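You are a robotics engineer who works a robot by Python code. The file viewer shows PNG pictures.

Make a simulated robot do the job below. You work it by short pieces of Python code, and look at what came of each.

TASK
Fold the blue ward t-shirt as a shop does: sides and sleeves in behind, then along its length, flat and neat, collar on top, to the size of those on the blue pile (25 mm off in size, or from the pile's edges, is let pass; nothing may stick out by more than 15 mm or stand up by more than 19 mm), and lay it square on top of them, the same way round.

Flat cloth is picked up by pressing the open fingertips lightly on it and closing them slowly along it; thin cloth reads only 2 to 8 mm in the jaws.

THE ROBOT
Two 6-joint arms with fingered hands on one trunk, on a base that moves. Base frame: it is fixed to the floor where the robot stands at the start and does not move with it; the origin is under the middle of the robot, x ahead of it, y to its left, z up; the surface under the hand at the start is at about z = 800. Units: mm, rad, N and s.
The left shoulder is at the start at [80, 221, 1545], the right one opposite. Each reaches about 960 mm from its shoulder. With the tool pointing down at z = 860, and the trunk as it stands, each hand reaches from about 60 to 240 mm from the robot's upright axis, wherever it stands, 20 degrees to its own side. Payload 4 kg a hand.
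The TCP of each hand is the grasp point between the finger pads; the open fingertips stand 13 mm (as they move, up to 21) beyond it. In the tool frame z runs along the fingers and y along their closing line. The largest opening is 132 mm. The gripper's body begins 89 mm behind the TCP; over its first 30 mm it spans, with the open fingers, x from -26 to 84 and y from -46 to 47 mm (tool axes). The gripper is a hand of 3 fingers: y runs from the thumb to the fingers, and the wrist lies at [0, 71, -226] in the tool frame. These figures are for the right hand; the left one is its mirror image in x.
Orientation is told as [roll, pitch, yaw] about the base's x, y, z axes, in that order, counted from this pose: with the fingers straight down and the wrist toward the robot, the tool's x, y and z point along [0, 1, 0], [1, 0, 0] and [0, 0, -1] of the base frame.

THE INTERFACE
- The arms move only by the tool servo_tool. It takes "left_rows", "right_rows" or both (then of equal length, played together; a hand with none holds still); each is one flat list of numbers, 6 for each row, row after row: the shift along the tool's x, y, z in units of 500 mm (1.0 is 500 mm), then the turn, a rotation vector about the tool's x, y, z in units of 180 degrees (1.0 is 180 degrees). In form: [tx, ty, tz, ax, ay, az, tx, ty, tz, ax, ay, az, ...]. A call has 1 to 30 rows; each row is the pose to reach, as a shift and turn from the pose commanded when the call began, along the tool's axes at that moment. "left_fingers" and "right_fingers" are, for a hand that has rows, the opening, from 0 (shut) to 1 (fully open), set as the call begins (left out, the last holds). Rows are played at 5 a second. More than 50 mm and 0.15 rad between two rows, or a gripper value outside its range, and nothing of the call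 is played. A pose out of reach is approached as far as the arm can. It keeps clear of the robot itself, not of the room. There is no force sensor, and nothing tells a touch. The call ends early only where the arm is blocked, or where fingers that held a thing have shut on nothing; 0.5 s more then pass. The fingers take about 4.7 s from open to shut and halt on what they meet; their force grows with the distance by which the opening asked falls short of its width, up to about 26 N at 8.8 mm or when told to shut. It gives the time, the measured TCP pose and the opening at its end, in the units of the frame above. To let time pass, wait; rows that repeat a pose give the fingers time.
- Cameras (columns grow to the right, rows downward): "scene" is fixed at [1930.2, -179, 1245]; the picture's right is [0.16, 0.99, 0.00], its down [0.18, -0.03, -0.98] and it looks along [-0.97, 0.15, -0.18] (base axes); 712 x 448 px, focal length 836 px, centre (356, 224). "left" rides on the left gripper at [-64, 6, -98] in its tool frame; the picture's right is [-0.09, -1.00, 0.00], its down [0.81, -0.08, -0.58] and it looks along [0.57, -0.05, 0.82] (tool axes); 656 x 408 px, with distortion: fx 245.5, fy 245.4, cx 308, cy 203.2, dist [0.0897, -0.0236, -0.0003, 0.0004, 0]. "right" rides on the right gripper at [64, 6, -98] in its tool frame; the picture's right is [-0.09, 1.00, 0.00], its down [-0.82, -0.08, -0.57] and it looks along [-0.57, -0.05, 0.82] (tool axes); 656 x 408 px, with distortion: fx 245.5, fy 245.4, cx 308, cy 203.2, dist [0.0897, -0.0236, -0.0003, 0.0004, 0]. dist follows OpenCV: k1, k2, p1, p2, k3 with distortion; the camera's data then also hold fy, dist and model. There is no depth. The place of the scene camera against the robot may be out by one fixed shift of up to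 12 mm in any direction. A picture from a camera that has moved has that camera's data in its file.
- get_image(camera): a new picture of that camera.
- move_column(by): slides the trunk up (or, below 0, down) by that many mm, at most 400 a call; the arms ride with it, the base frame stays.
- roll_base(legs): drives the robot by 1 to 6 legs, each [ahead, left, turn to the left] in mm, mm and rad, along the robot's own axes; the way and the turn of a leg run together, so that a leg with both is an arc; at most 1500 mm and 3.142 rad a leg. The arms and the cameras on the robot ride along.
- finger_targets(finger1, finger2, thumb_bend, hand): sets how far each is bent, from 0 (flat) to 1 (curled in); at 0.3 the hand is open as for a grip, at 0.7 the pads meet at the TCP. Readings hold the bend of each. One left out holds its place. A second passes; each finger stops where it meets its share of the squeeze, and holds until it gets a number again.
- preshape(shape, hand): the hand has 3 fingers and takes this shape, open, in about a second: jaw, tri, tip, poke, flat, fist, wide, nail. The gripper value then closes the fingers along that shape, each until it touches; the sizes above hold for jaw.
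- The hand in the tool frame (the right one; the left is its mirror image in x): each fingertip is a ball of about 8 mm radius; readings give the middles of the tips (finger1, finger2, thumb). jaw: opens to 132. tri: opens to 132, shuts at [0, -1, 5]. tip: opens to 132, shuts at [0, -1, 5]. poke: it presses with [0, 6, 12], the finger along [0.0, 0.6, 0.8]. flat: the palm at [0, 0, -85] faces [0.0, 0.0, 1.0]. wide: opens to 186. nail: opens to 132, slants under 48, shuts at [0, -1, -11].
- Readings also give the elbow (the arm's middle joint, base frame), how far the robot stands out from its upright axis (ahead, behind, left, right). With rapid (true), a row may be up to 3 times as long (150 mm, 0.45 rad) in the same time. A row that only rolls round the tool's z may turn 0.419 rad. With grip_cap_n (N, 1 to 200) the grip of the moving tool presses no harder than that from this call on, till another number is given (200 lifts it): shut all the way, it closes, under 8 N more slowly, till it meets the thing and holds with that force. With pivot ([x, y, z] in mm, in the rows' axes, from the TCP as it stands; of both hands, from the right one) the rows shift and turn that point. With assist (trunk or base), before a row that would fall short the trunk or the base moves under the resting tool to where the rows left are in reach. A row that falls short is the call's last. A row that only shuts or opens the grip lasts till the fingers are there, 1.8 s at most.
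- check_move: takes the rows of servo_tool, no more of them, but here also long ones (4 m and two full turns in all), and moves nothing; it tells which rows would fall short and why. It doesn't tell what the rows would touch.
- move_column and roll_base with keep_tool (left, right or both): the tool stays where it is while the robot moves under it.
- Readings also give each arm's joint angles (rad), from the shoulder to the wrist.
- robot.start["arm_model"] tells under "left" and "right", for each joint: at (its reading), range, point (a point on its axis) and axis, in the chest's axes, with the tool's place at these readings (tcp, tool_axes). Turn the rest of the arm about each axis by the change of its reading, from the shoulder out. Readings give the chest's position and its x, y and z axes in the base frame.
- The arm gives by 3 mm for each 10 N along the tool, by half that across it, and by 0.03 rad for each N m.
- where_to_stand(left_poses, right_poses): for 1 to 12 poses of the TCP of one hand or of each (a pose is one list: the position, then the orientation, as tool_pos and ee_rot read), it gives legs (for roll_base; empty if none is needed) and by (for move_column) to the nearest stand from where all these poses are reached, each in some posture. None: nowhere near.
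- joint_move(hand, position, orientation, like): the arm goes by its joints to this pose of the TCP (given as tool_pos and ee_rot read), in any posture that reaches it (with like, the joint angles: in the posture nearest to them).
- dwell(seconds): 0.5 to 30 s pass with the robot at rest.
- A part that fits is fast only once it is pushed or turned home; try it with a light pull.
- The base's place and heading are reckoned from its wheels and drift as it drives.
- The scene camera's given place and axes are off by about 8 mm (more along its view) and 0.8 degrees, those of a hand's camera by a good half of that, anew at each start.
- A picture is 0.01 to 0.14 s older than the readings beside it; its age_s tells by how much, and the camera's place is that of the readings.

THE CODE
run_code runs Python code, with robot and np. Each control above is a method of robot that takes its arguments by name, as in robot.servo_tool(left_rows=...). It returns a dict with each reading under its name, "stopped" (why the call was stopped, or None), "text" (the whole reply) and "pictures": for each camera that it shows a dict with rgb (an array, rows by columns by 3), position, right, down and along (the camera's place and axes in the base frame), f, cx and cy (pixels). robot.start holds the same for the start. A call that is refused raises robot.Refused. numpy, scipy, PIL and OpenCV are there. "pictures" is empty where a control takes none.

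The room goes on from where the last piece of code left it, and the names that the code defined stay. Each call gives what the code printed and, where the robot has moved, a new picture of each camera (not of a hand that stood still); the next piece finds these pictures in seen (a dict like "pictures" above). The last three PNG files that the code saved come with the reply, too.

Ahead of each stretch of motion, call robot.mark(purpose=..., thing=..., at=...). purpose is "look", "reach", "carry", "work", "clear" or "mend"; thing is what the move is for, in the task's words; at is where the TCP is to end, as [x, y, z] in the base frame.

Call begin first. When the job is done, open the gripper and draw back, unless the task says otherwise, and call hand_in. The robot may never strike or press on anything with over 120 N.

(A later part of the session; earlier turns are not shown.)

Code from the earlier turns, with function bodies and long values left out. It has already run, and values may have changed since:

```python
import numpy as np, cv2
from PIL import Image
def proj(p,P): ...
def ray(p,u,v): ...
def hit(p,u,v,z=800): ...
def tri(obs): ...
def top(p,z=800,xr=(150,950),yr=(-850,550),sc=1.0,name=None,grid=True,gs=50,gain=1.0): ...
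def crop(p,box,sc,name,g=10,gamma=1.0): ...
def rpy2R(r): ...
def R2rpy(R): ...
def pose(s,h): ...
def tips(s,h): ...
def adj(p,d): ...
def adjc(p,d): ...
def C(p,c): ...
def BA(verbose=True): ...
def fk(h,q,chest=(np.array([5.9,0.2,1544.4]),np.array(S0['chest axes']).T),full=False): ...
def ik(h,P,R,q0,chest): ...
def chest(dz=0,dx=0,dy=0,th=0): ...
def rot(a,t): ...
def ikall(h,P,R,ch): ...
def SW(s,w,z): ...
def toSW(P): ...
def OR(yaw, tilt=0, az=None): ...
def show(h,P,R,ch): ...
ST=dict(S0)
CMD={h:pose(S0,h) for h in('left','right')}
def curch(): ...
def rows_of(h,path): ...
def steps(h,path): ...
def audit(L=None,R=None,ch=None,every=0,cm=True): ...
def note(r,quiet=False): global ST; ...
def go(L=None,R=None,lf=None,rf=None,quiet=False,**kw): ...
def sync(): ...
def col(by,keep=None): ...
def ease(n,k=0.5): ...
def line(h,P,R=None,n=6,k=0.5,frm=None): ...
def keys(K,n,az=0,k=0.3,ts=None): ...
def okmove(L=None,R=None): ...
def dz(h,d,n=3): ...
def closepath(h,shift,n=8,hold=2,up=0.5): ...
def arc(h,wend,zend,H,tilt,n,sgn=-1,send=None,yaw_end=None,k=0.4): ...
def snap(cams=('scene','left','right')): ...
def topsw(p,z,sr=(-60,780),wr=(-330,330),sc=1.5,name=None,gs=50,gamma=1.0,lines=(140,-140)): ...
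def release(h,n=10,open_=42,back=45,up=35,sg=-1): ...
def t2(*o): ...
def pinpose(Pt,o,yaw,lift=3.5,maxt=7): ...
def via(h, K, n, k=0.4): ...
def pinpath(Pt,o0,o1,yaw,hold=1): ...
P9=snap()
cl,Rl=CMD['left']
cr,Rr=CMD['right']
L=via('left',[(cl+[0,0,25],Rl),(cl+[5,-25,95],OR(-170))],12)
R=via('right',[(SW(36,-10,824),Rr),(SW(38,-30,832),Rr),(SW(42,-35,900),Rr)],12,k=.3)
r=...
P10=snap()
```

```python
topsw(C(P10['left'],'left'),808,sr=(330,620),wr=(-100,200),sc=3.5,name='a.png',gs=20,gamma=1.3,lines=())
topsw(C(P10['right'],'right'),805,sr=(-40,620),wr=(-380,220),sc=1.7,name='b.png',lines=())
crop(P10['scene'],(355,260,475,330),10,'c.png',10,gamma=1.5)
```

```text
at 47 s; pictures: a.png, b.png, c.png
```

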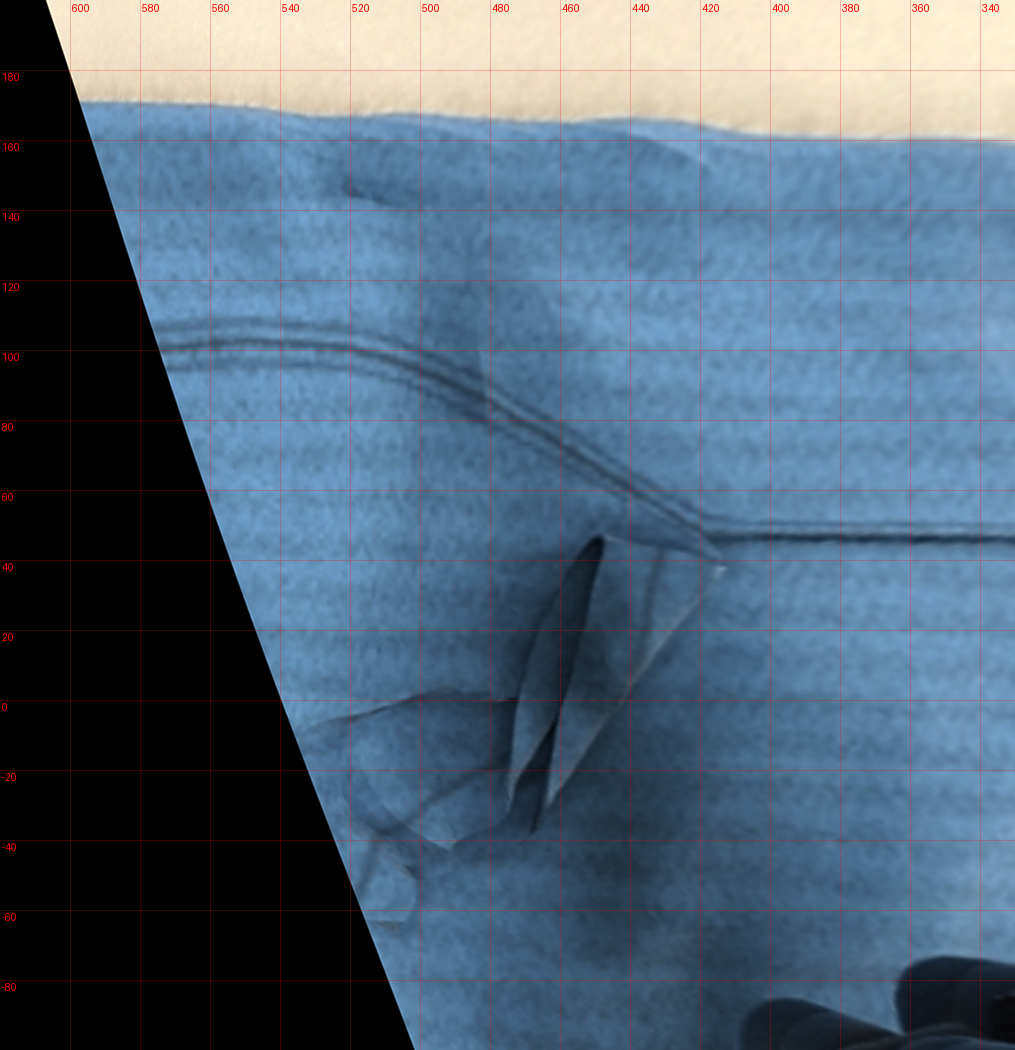

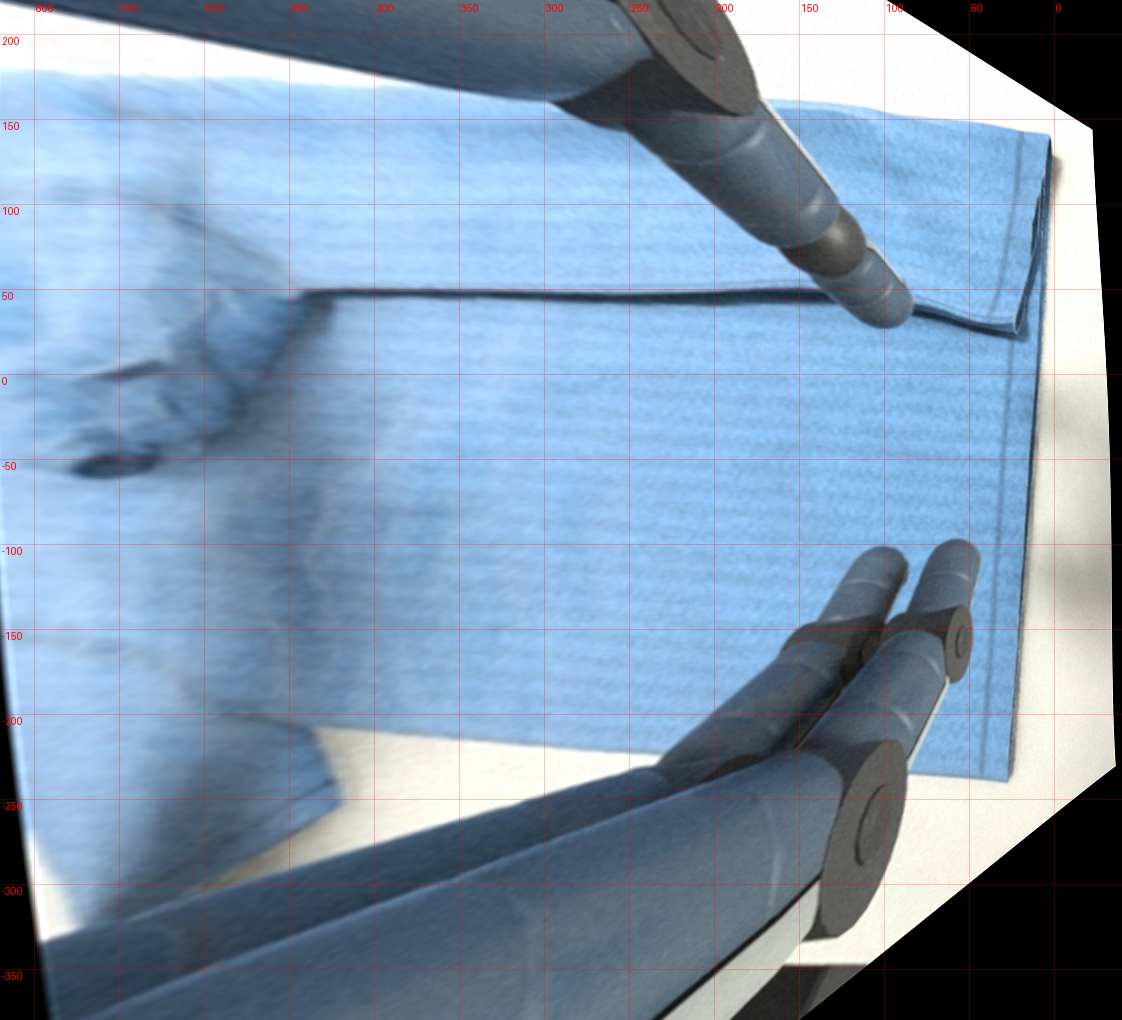

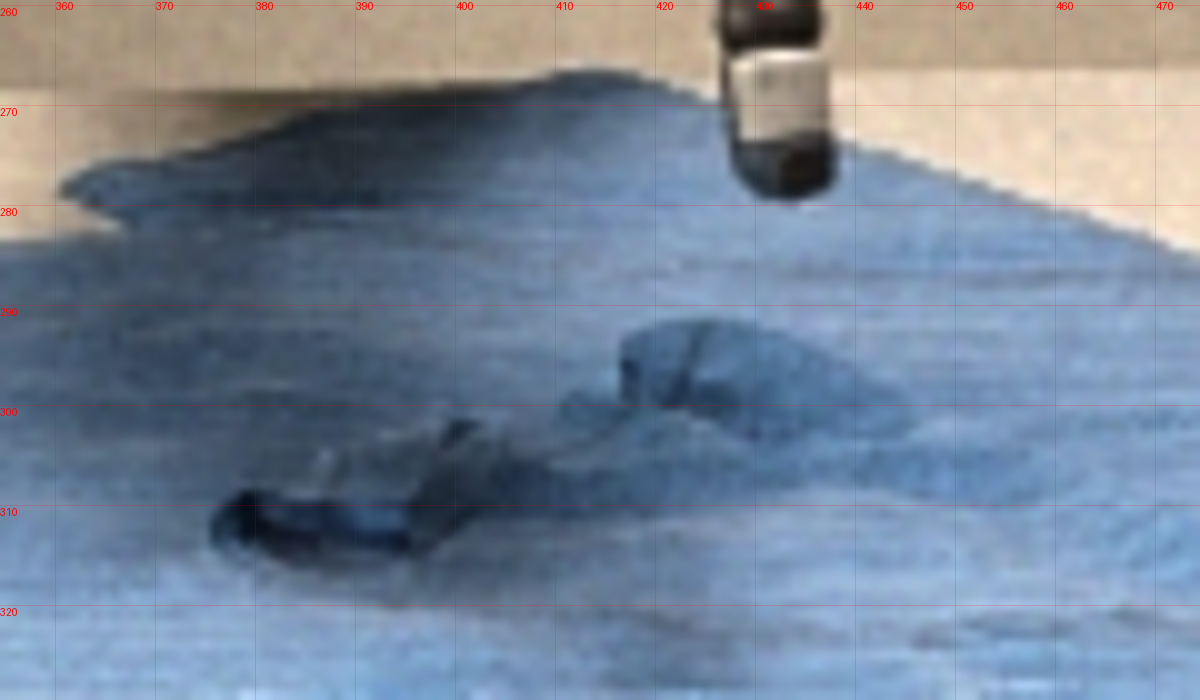

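```python
def thumbpose(Pt,o,yaw,tilt=0):
    R=OR(yaw,-tilt,yaw+180);return (np.array(Pt)-R@np.array([0,-(o/2+9),4.2]),R)
o=60
K=[thumbpose(SW(484,38,850),o,-135,3),thumbpose(SW(480,36,817),o,-132,3)]
L1=via('left',K,9,k=.6)
sv=CMD['left'];CMD['left']=L1[-1]
L2=via('left',[thumbpose(SW(440,10,816),o,-132,3),thumbpose(SW(402,-16,815),o,-132,3),thumbpose(SW(392,-22,840),o,-135,3)],12,k=.3)
CMD['left']=sv
audit(L1+L2,cm=False)
if okmove(L1+L2):
    robot.mark(purpose='mend',thing='turn out the doubled cuff corner of the blue t-shirt',at=[float(v) for v in L2[-1][0]])
    r=go(L1,lf=o)
    print(ST['left_bend'])
    if abs(ST['left_gripper_width']-o)<6: r=go(L2)
P11=snap();crop(P11['scene'],(355,260,475,330),10,'c.png',10,gamma=1.5)
```

```text
left 21 step 17.9 0.108 min margin 0.08 at 20 max dq 0.11
t 49.1 stopped None chest [2.5, -0.6, 1289.8] base [1.1, 0.1, -0.001]
  left [516.7 107.9 822.3] err [-0.8  0.2 -0.9] [ 0.003  0.001 -0.002] w 59.9 tips [[38.5, 4.6], [37.9, 4.8], [-38.9, 3.8]] low [811.7 811.4 808.5]
  right [ 441.1 -296.2  898. ] err [ 1.4 -1.2 -2. ] [-0.003 -0.002  0.002] w 65.5 tips [[40.8, 5.1], [39.8, 5.2], [-42.3, 3.5]] low [884.9 884.7 886.6]
[0.52, 0.52, 0.52]
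t 52.0 stopped None chest [2.2, -0.9, 1289.7] base [1.1, 0.1, -0.001]
  left [450.2  26.1 845.5] err [-1.4  0.4 -0.7] [ 0.002  0.001 -0.005] w 60.1 tips [[38.5, 4.6], [37.9, 4.8], [-38.9, 3.8]] low [834.9 834.7 831.7]
  right [ 441.  -296.4  897.9] err [ 1.3 -1.4 -2.1] [-0.003 -0.002  0.002] w 65.5 tips [[40.8, 5.1], [39.8, 5.2], [-42.3, 3.5]] low [884.8 884.6 886.5]
at 52 s; pictures: scene, left, c.png
```

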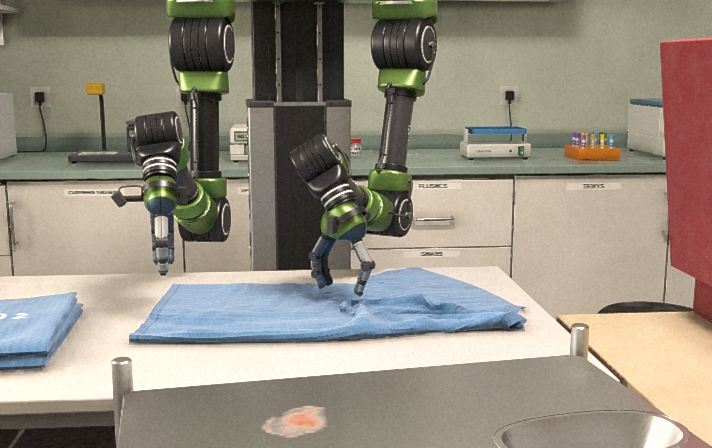

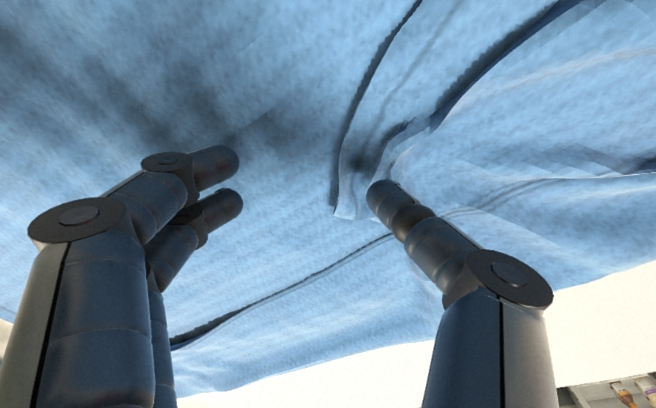

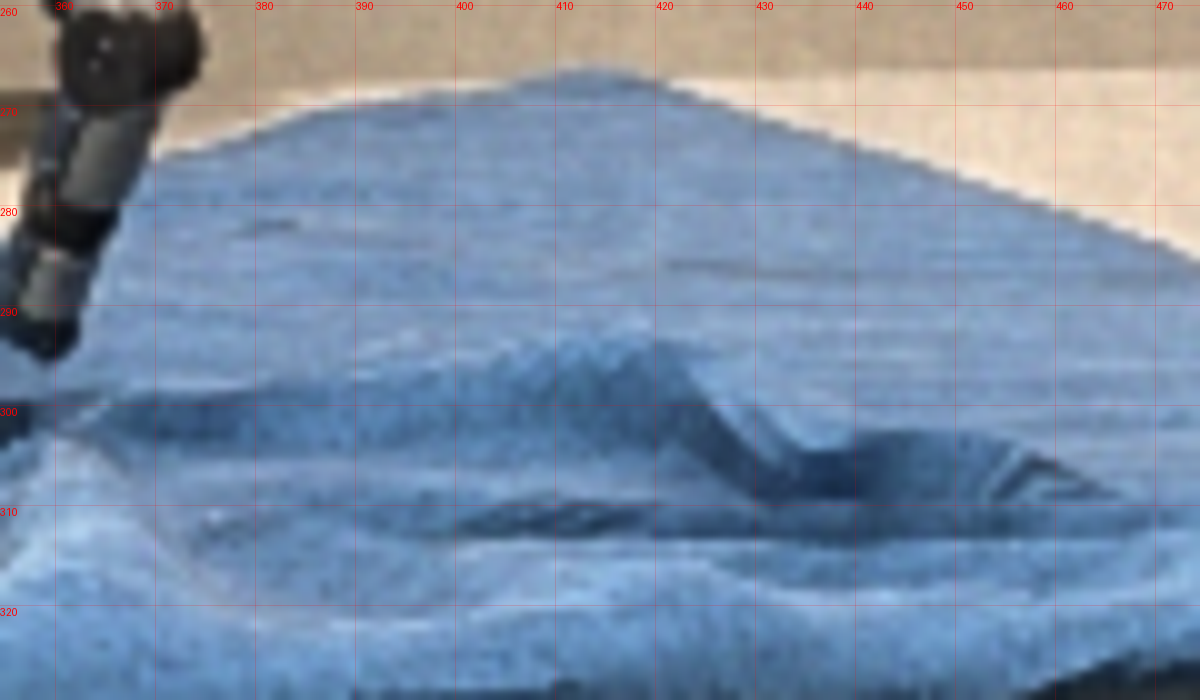

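```python
crop(P11['scene'],(290,255,560,355),5,'c.png',10,gamma=1.3)
topsw(C(P11['scene'],'scene'),803,name='a.png',wr=(-420,260),lines=())
topsw(C(P11['left'],'left'),808,sr=(200,620),wr=(-150,200),sc=3,name='b.png',gs=20,gamma=1.3,lines=())
```

```text
at 52 s; pictures: c.png, a.png, b.png
```

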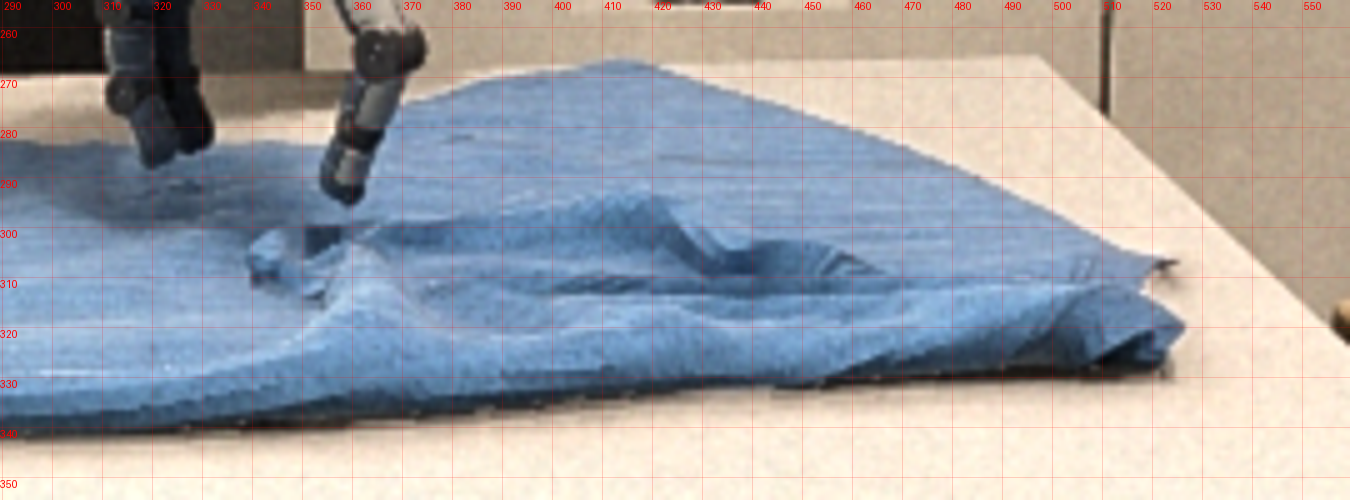

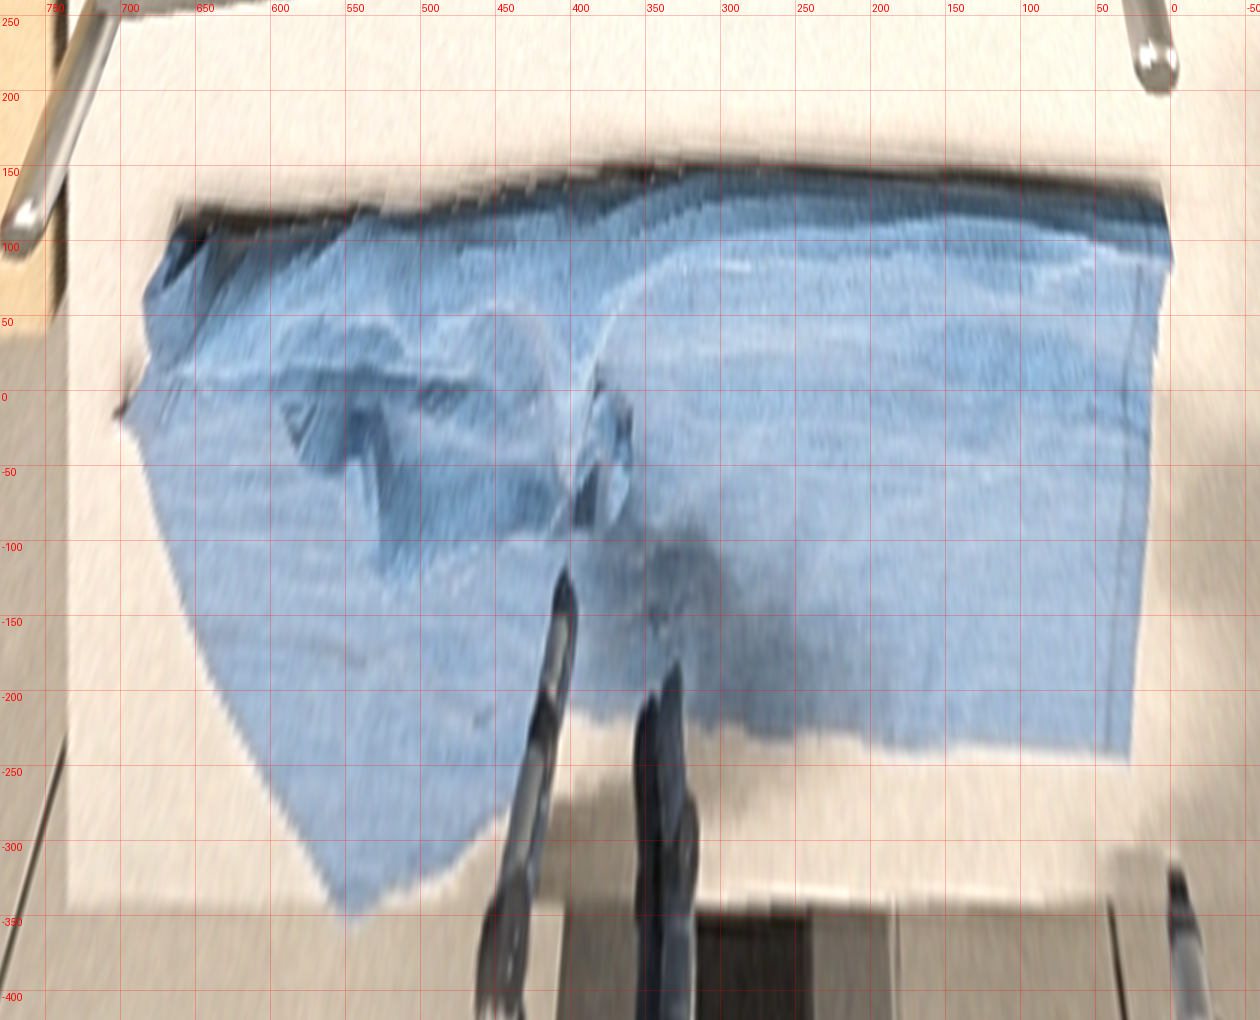

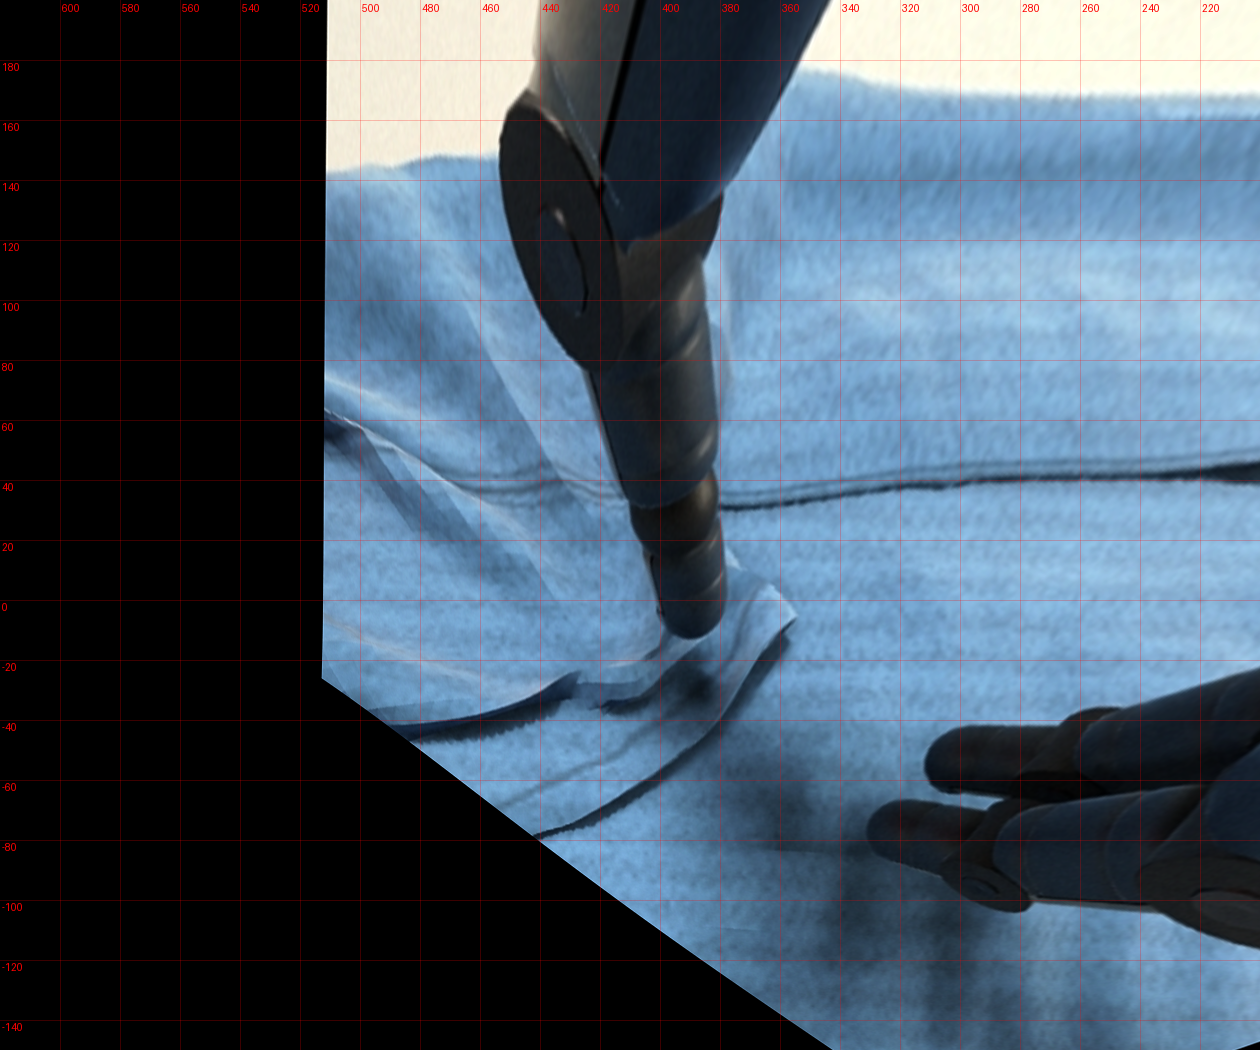

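```python
L=via('left',[((490,80,925),OR(-148)),((610,290,985),OR(-168))],12,k=.6)
audit(L,cm=False)
if okmove(L):
    robot.mark(purpose='mend',thing='far shoulder of the blue t-shirt',at=[610,290,985])
    r=go(L,lf=110)
P12=snap()
Image.fromarray(P12['left']['rgb']).resize((1312,816),Image.BICUBIC).save('a.png')
topsw(C(P12['left'],'left'),808,sr=(300,740),wr=(-200,220),sc=2.8,name='b.png',gs=20,gamma=1.3,lines=())
```

```text
left 12 step 36.8 0.076 min margin -0.08 at 11 max dq 0.12
left hand would fall short: row 11, 12 (row 11: joint 6 at its end (1 is at the shoulder); short by 11.0 mm and 0.017 rad; no clear posture reaches the last pose from here; it does with the base 71.0 mm ahead and 71.0 to the left; it does with the tool turned by [-0.14, -0.227, 0.0] rad about the base axes; with assist the robot looks for a place from which the rows are in reach)
left fingertips at the last pose, as now bent (base frame): [[570.0, 295.0, 979.0], [575.0, 271.0, 979.0], [648.0, 299.0, 980.0]]
at 52 s; pictures: scene, a.png, b.png
```

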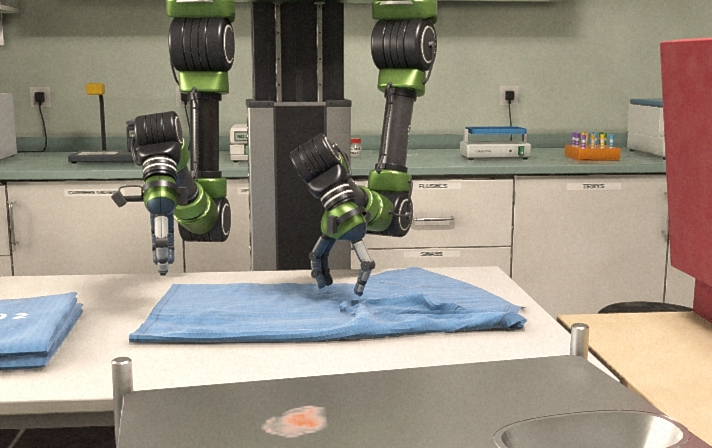

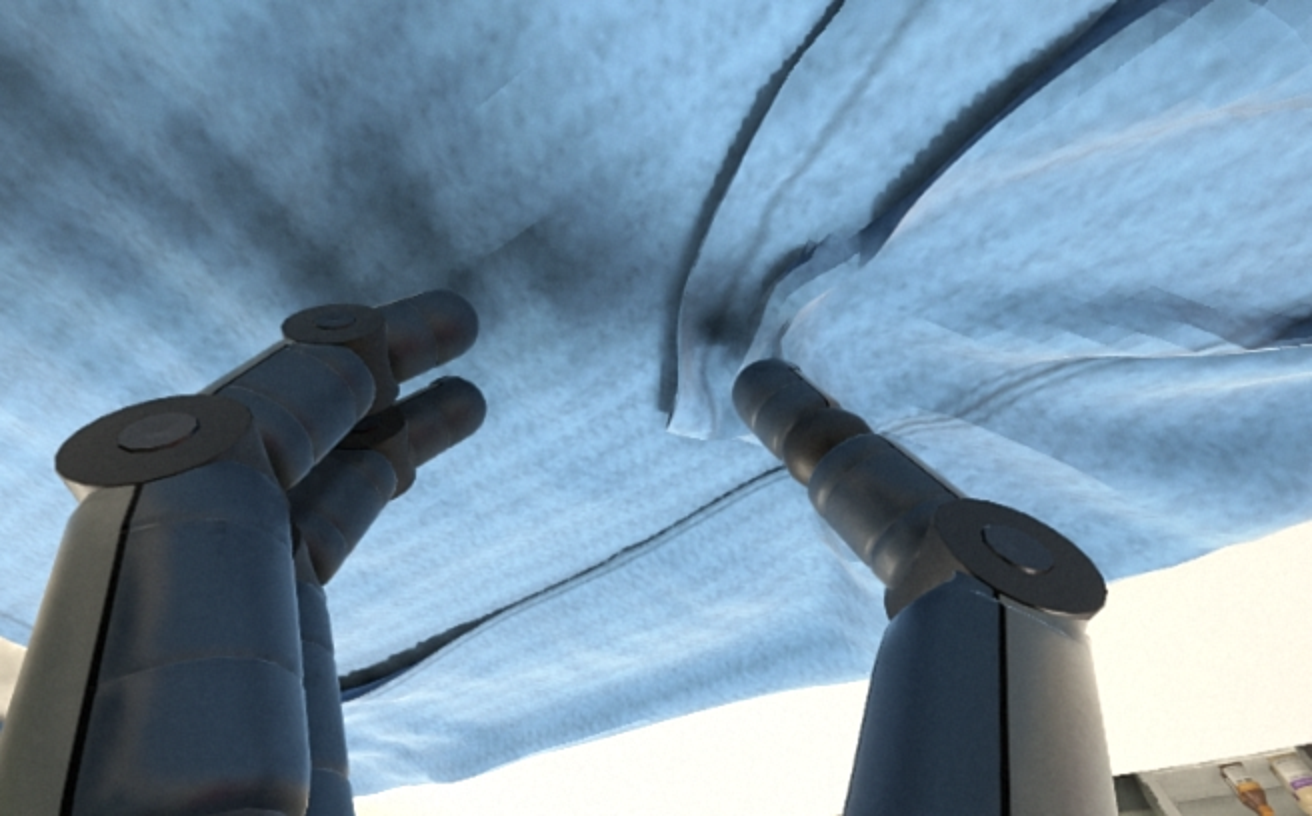

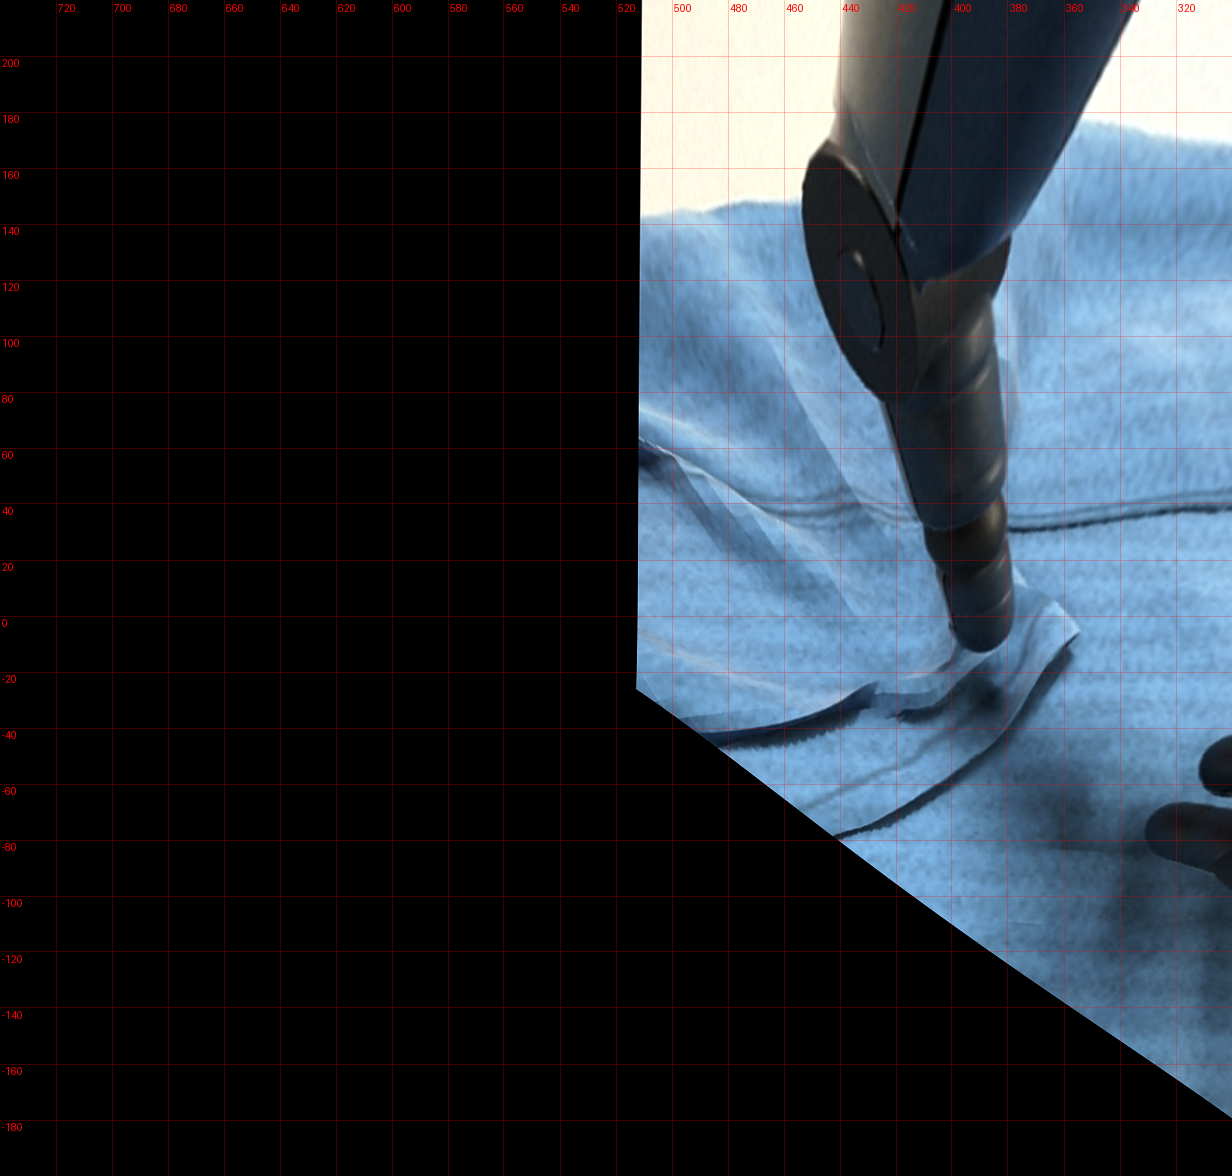

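```python
robot.mark(purpose='mend',thing='far shoulder of the blue t-shirt',at=[600,285,985])
r=col(140)
L=line('left',(600,285,985),OR(-158),10,k=.6)
audit(L,cm=False)
if okmove(L): r=go(L,lf=110)
P12=snap()
Image.fromarray(P12['left']['rgb']).resize((1312,816),Image.BICUBIC).save('a.png')
topsw(C(P12['left'],'left'),808,sr=(300,740),wr=(-200,220),sc=2.6,name='b.png',gs=20,gamma=1.3,lines=())
```

```text
t 54.4 stopped None chest [2.7, -0.9, 1429.4] base [1.1, 0.1, -0.001]
  left [451.   26.6 984.3] err [0. 0. 0.] [0. 0. 0.] w 60.1 tips [[38.5, 4.6], [37.9, 4.8], [-38.9, 3.8]] low [973.7 973.5 970.5]
  right [ 441.  -296.2 1037.6] err [0. 0. 0.] [0. 0. 0.] w 65.5 tips [[40.8, 5.1], [39.8, 5.2], [-42.3, 3.5]] low [1024.5 1024.4 1026.1]
left 10 step 38.4 0.052 min margin 0.12 at 0 max dq 0.11
t 57.1 stopped None chest [2.9, -0.1, 1429.4] base [1.1, 0.1, -0.001]
  left [598.9 285.8 985.4] err [-1.1  0.8  0.4] [-0.003  0.001  0.004] w 111.0 tips [[62.1, 5.8], [63.3, 5.7], [-63.2, 3.9]] low [971.7 971.9 973.4]
  right [ 440.8 -295.8 1038.4] err [-0.2  0.4  0.8] [-0.002 -0.002 -0.   ] w 65.5 tips [[40.8, 5.1], [39.8, 5.2], [-42.3, 3.5]] low [1025.3 1025.1 1027. ]
at 57 s; pictures: scene, right, left, a.png, b.png
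```

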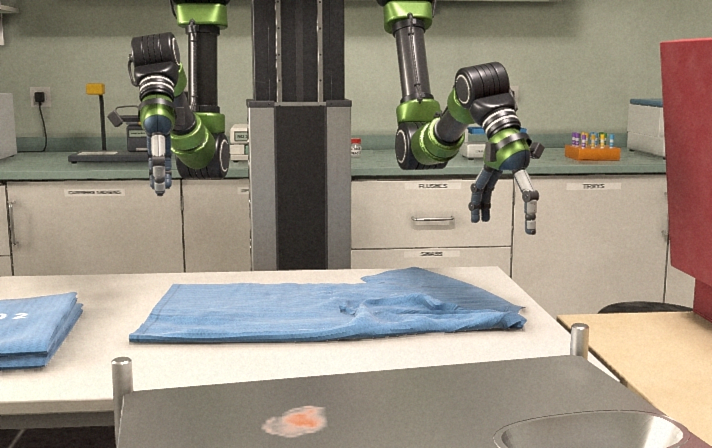

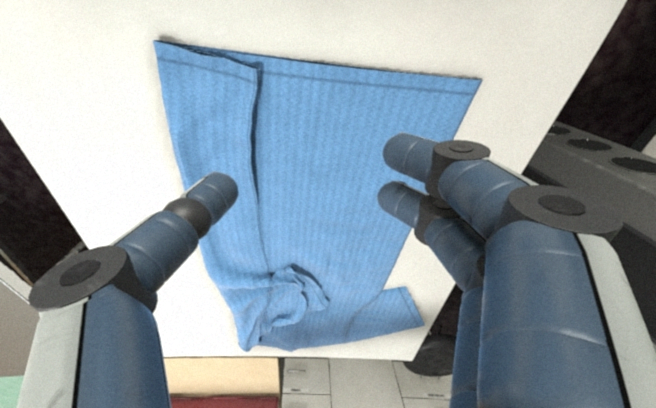

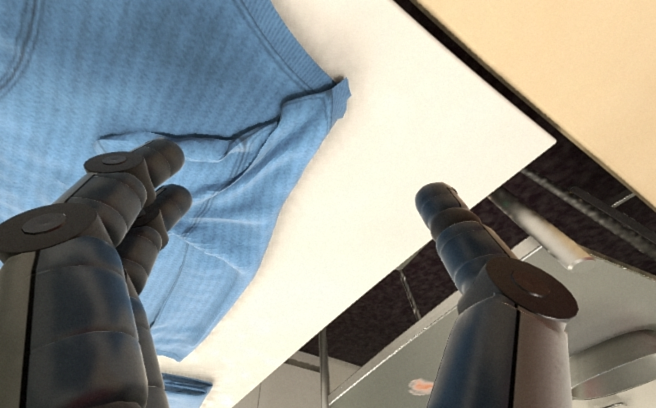

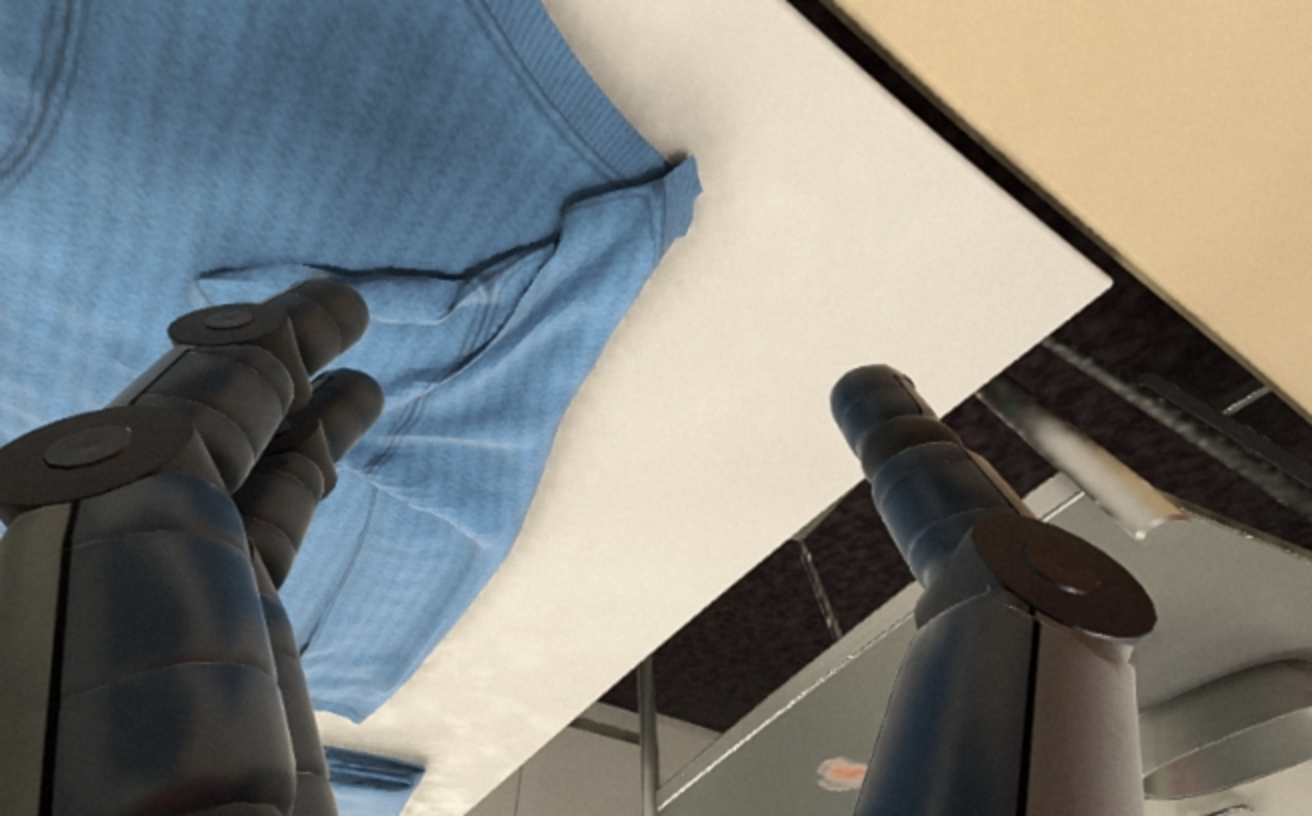

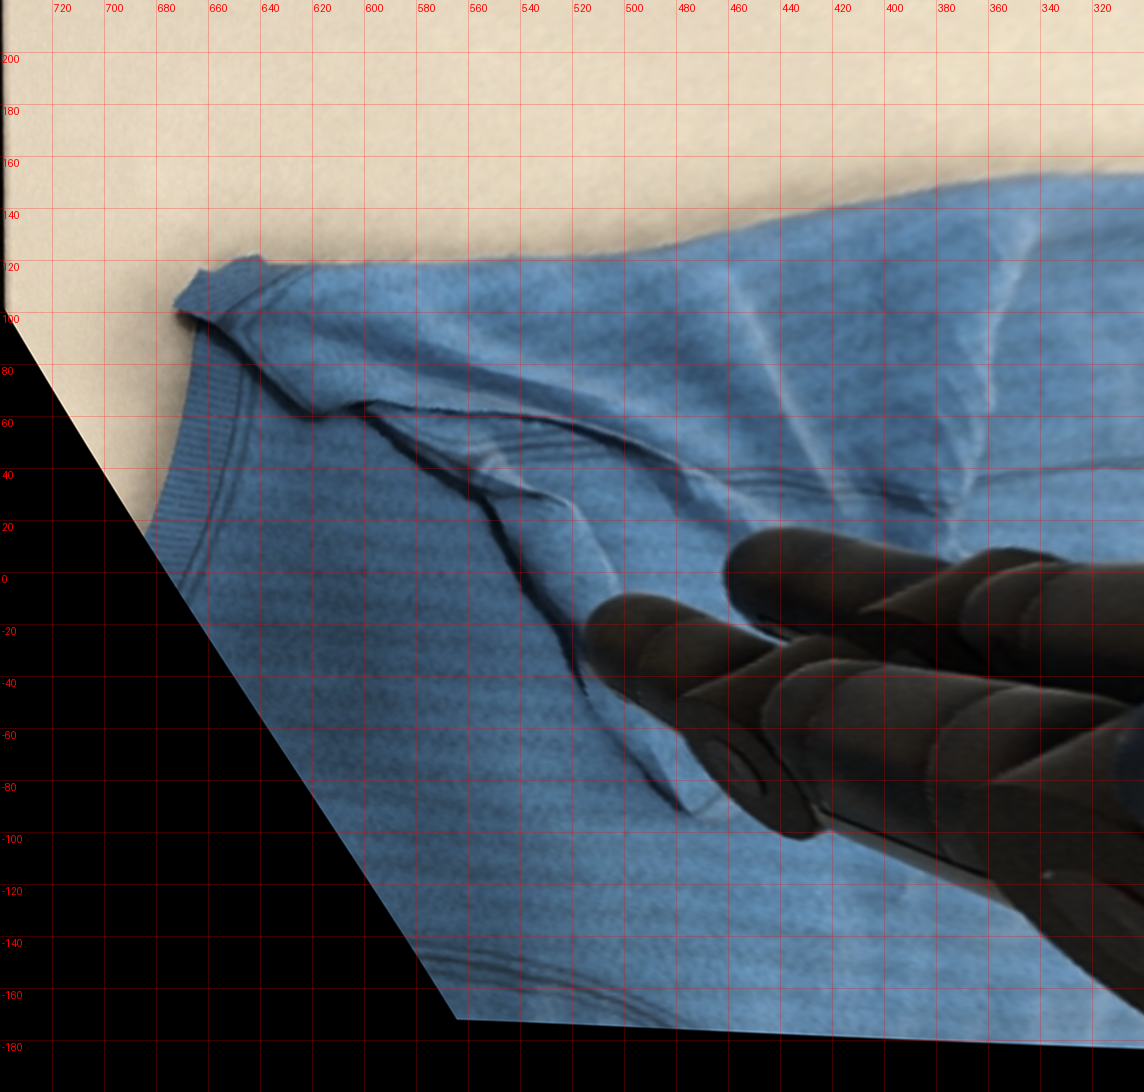

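```python
crop(P12['right'],(215,245,355,360),9,'a.png',10,gamma=1.5)
crop(P12['left'],(80,100,260,220),7,'b.png',10,gamma=1.1)
sc=C(P12['scene'],'scene');lc=C(P12['left'],'left');rc=C(P12['right'],'right')
for z in(805,815,825):
    X=hit(lc,99,138,z);print(z,toSW(X),proj(sc,X),proj(rc,X))
acc=np.mean([robot.get_image(camera='scene')['pictures']['scene']['rgb'].astype(float) for _ in range(4)],0).astype(np.uint8)
crop(acc,(335,280,475,335),10,'c.png',10,gamma=1.5)
```

```text
805 [474.944 -93.612] [397.188 297.43 ] [327.15 300.15]
815 [482.643 -88.49 ] [401.555 293.037] [324.871 306.321]
825 [490.343 -83.368] [405.956 288.609] [322.554 312.607]
at 57 s; pictures: a.png, b.png, c.png
```

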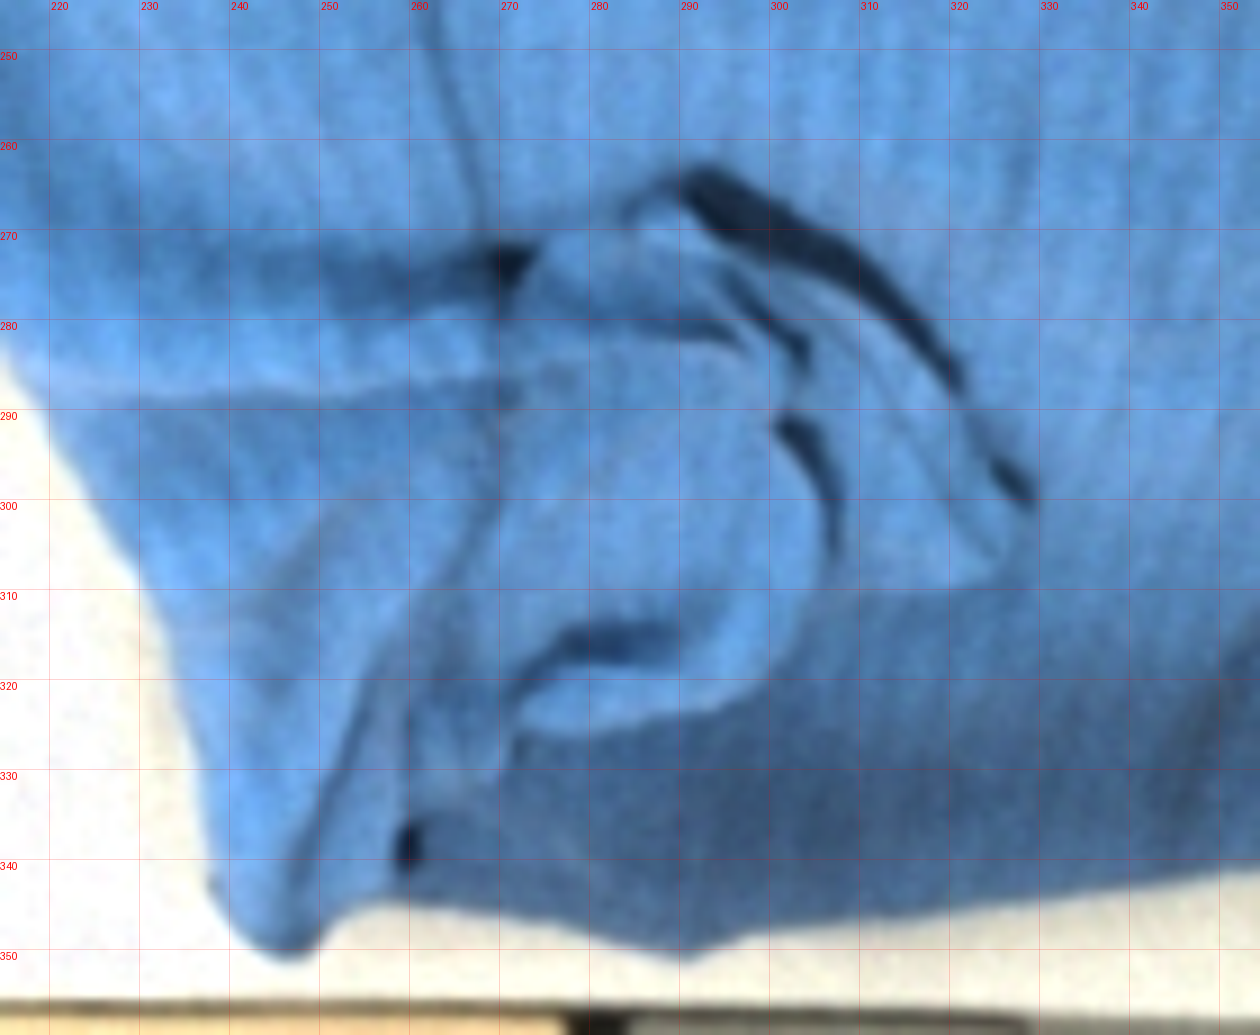

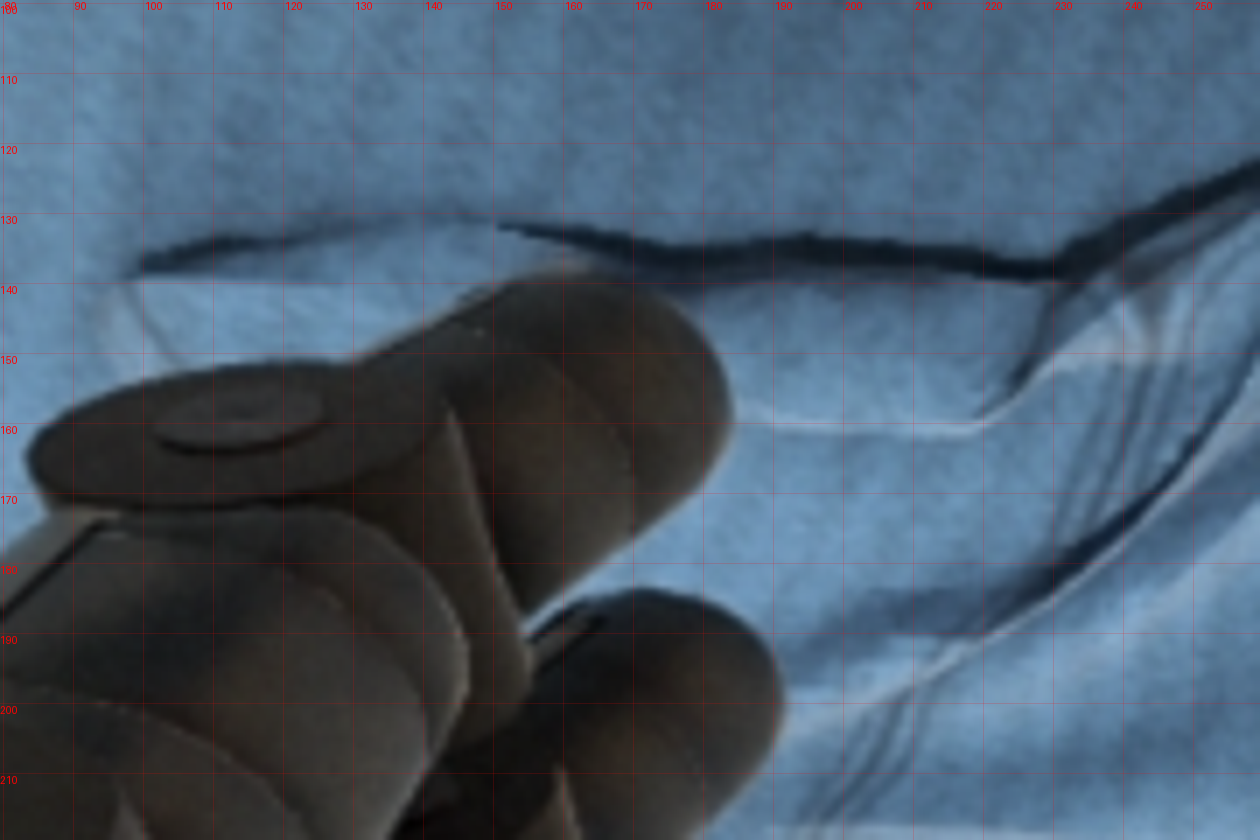

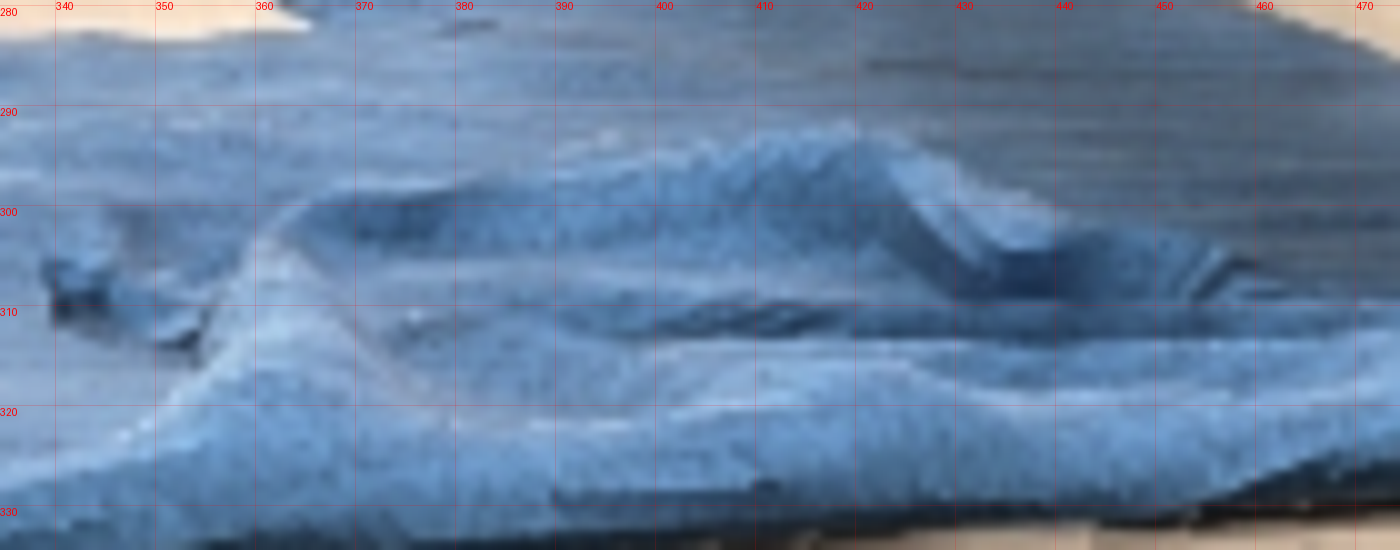

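```python
robot.mark(purpose='mend',thing='tip of the far sleeve of the blue t-shirt',at=[float(v) for v in SW(474,-76,818)])
L=via('left',[(SW(520,-30,925),OR(-168)),(SW(474,-76,860),OR(-176))],11,k=.7)
audit(L,cm=False)
if okmove(L):
    r=go(L,lf=50)
P13=snap()
crop(P13['left'],(160,20,460,300),4,'a.png',20,gamma=1.1)
topsw(C(P13['left'],'left'),811,sr=(380,560),wr=(-150,30),sc=5,name='b.png',gs=10,gamma=1.2,lines=())
```

```text
left 11 step 31.0 0.044 min margin 0.13 at 0 max dq 0.07
t 59.9 stopped None chest [2.0, -0.3, 1429.4] base [1.1, 0.1, -0.001]
  left [430.7 138.6 861.1] err [-0.6 -0.3  1.1] [-0.     0.002  0.007] w 49.4 tips [[33.2, 4.8], [33.1, 5.1], [-33.5, 3.8]] low [848.4 848.1 849.2]
  right [ 441.  -295.9 1038.3] err [0.  0.3 0.7] [ 0.    -0.002 -0.   ] w 65.5 tips [[40.8, 5.1], [39.8, 5.2], [-42.3, 3.5]] low [1025.2 1025.  1026.9]
at 60 s; pictures: scene, left, a.png, b.png
```

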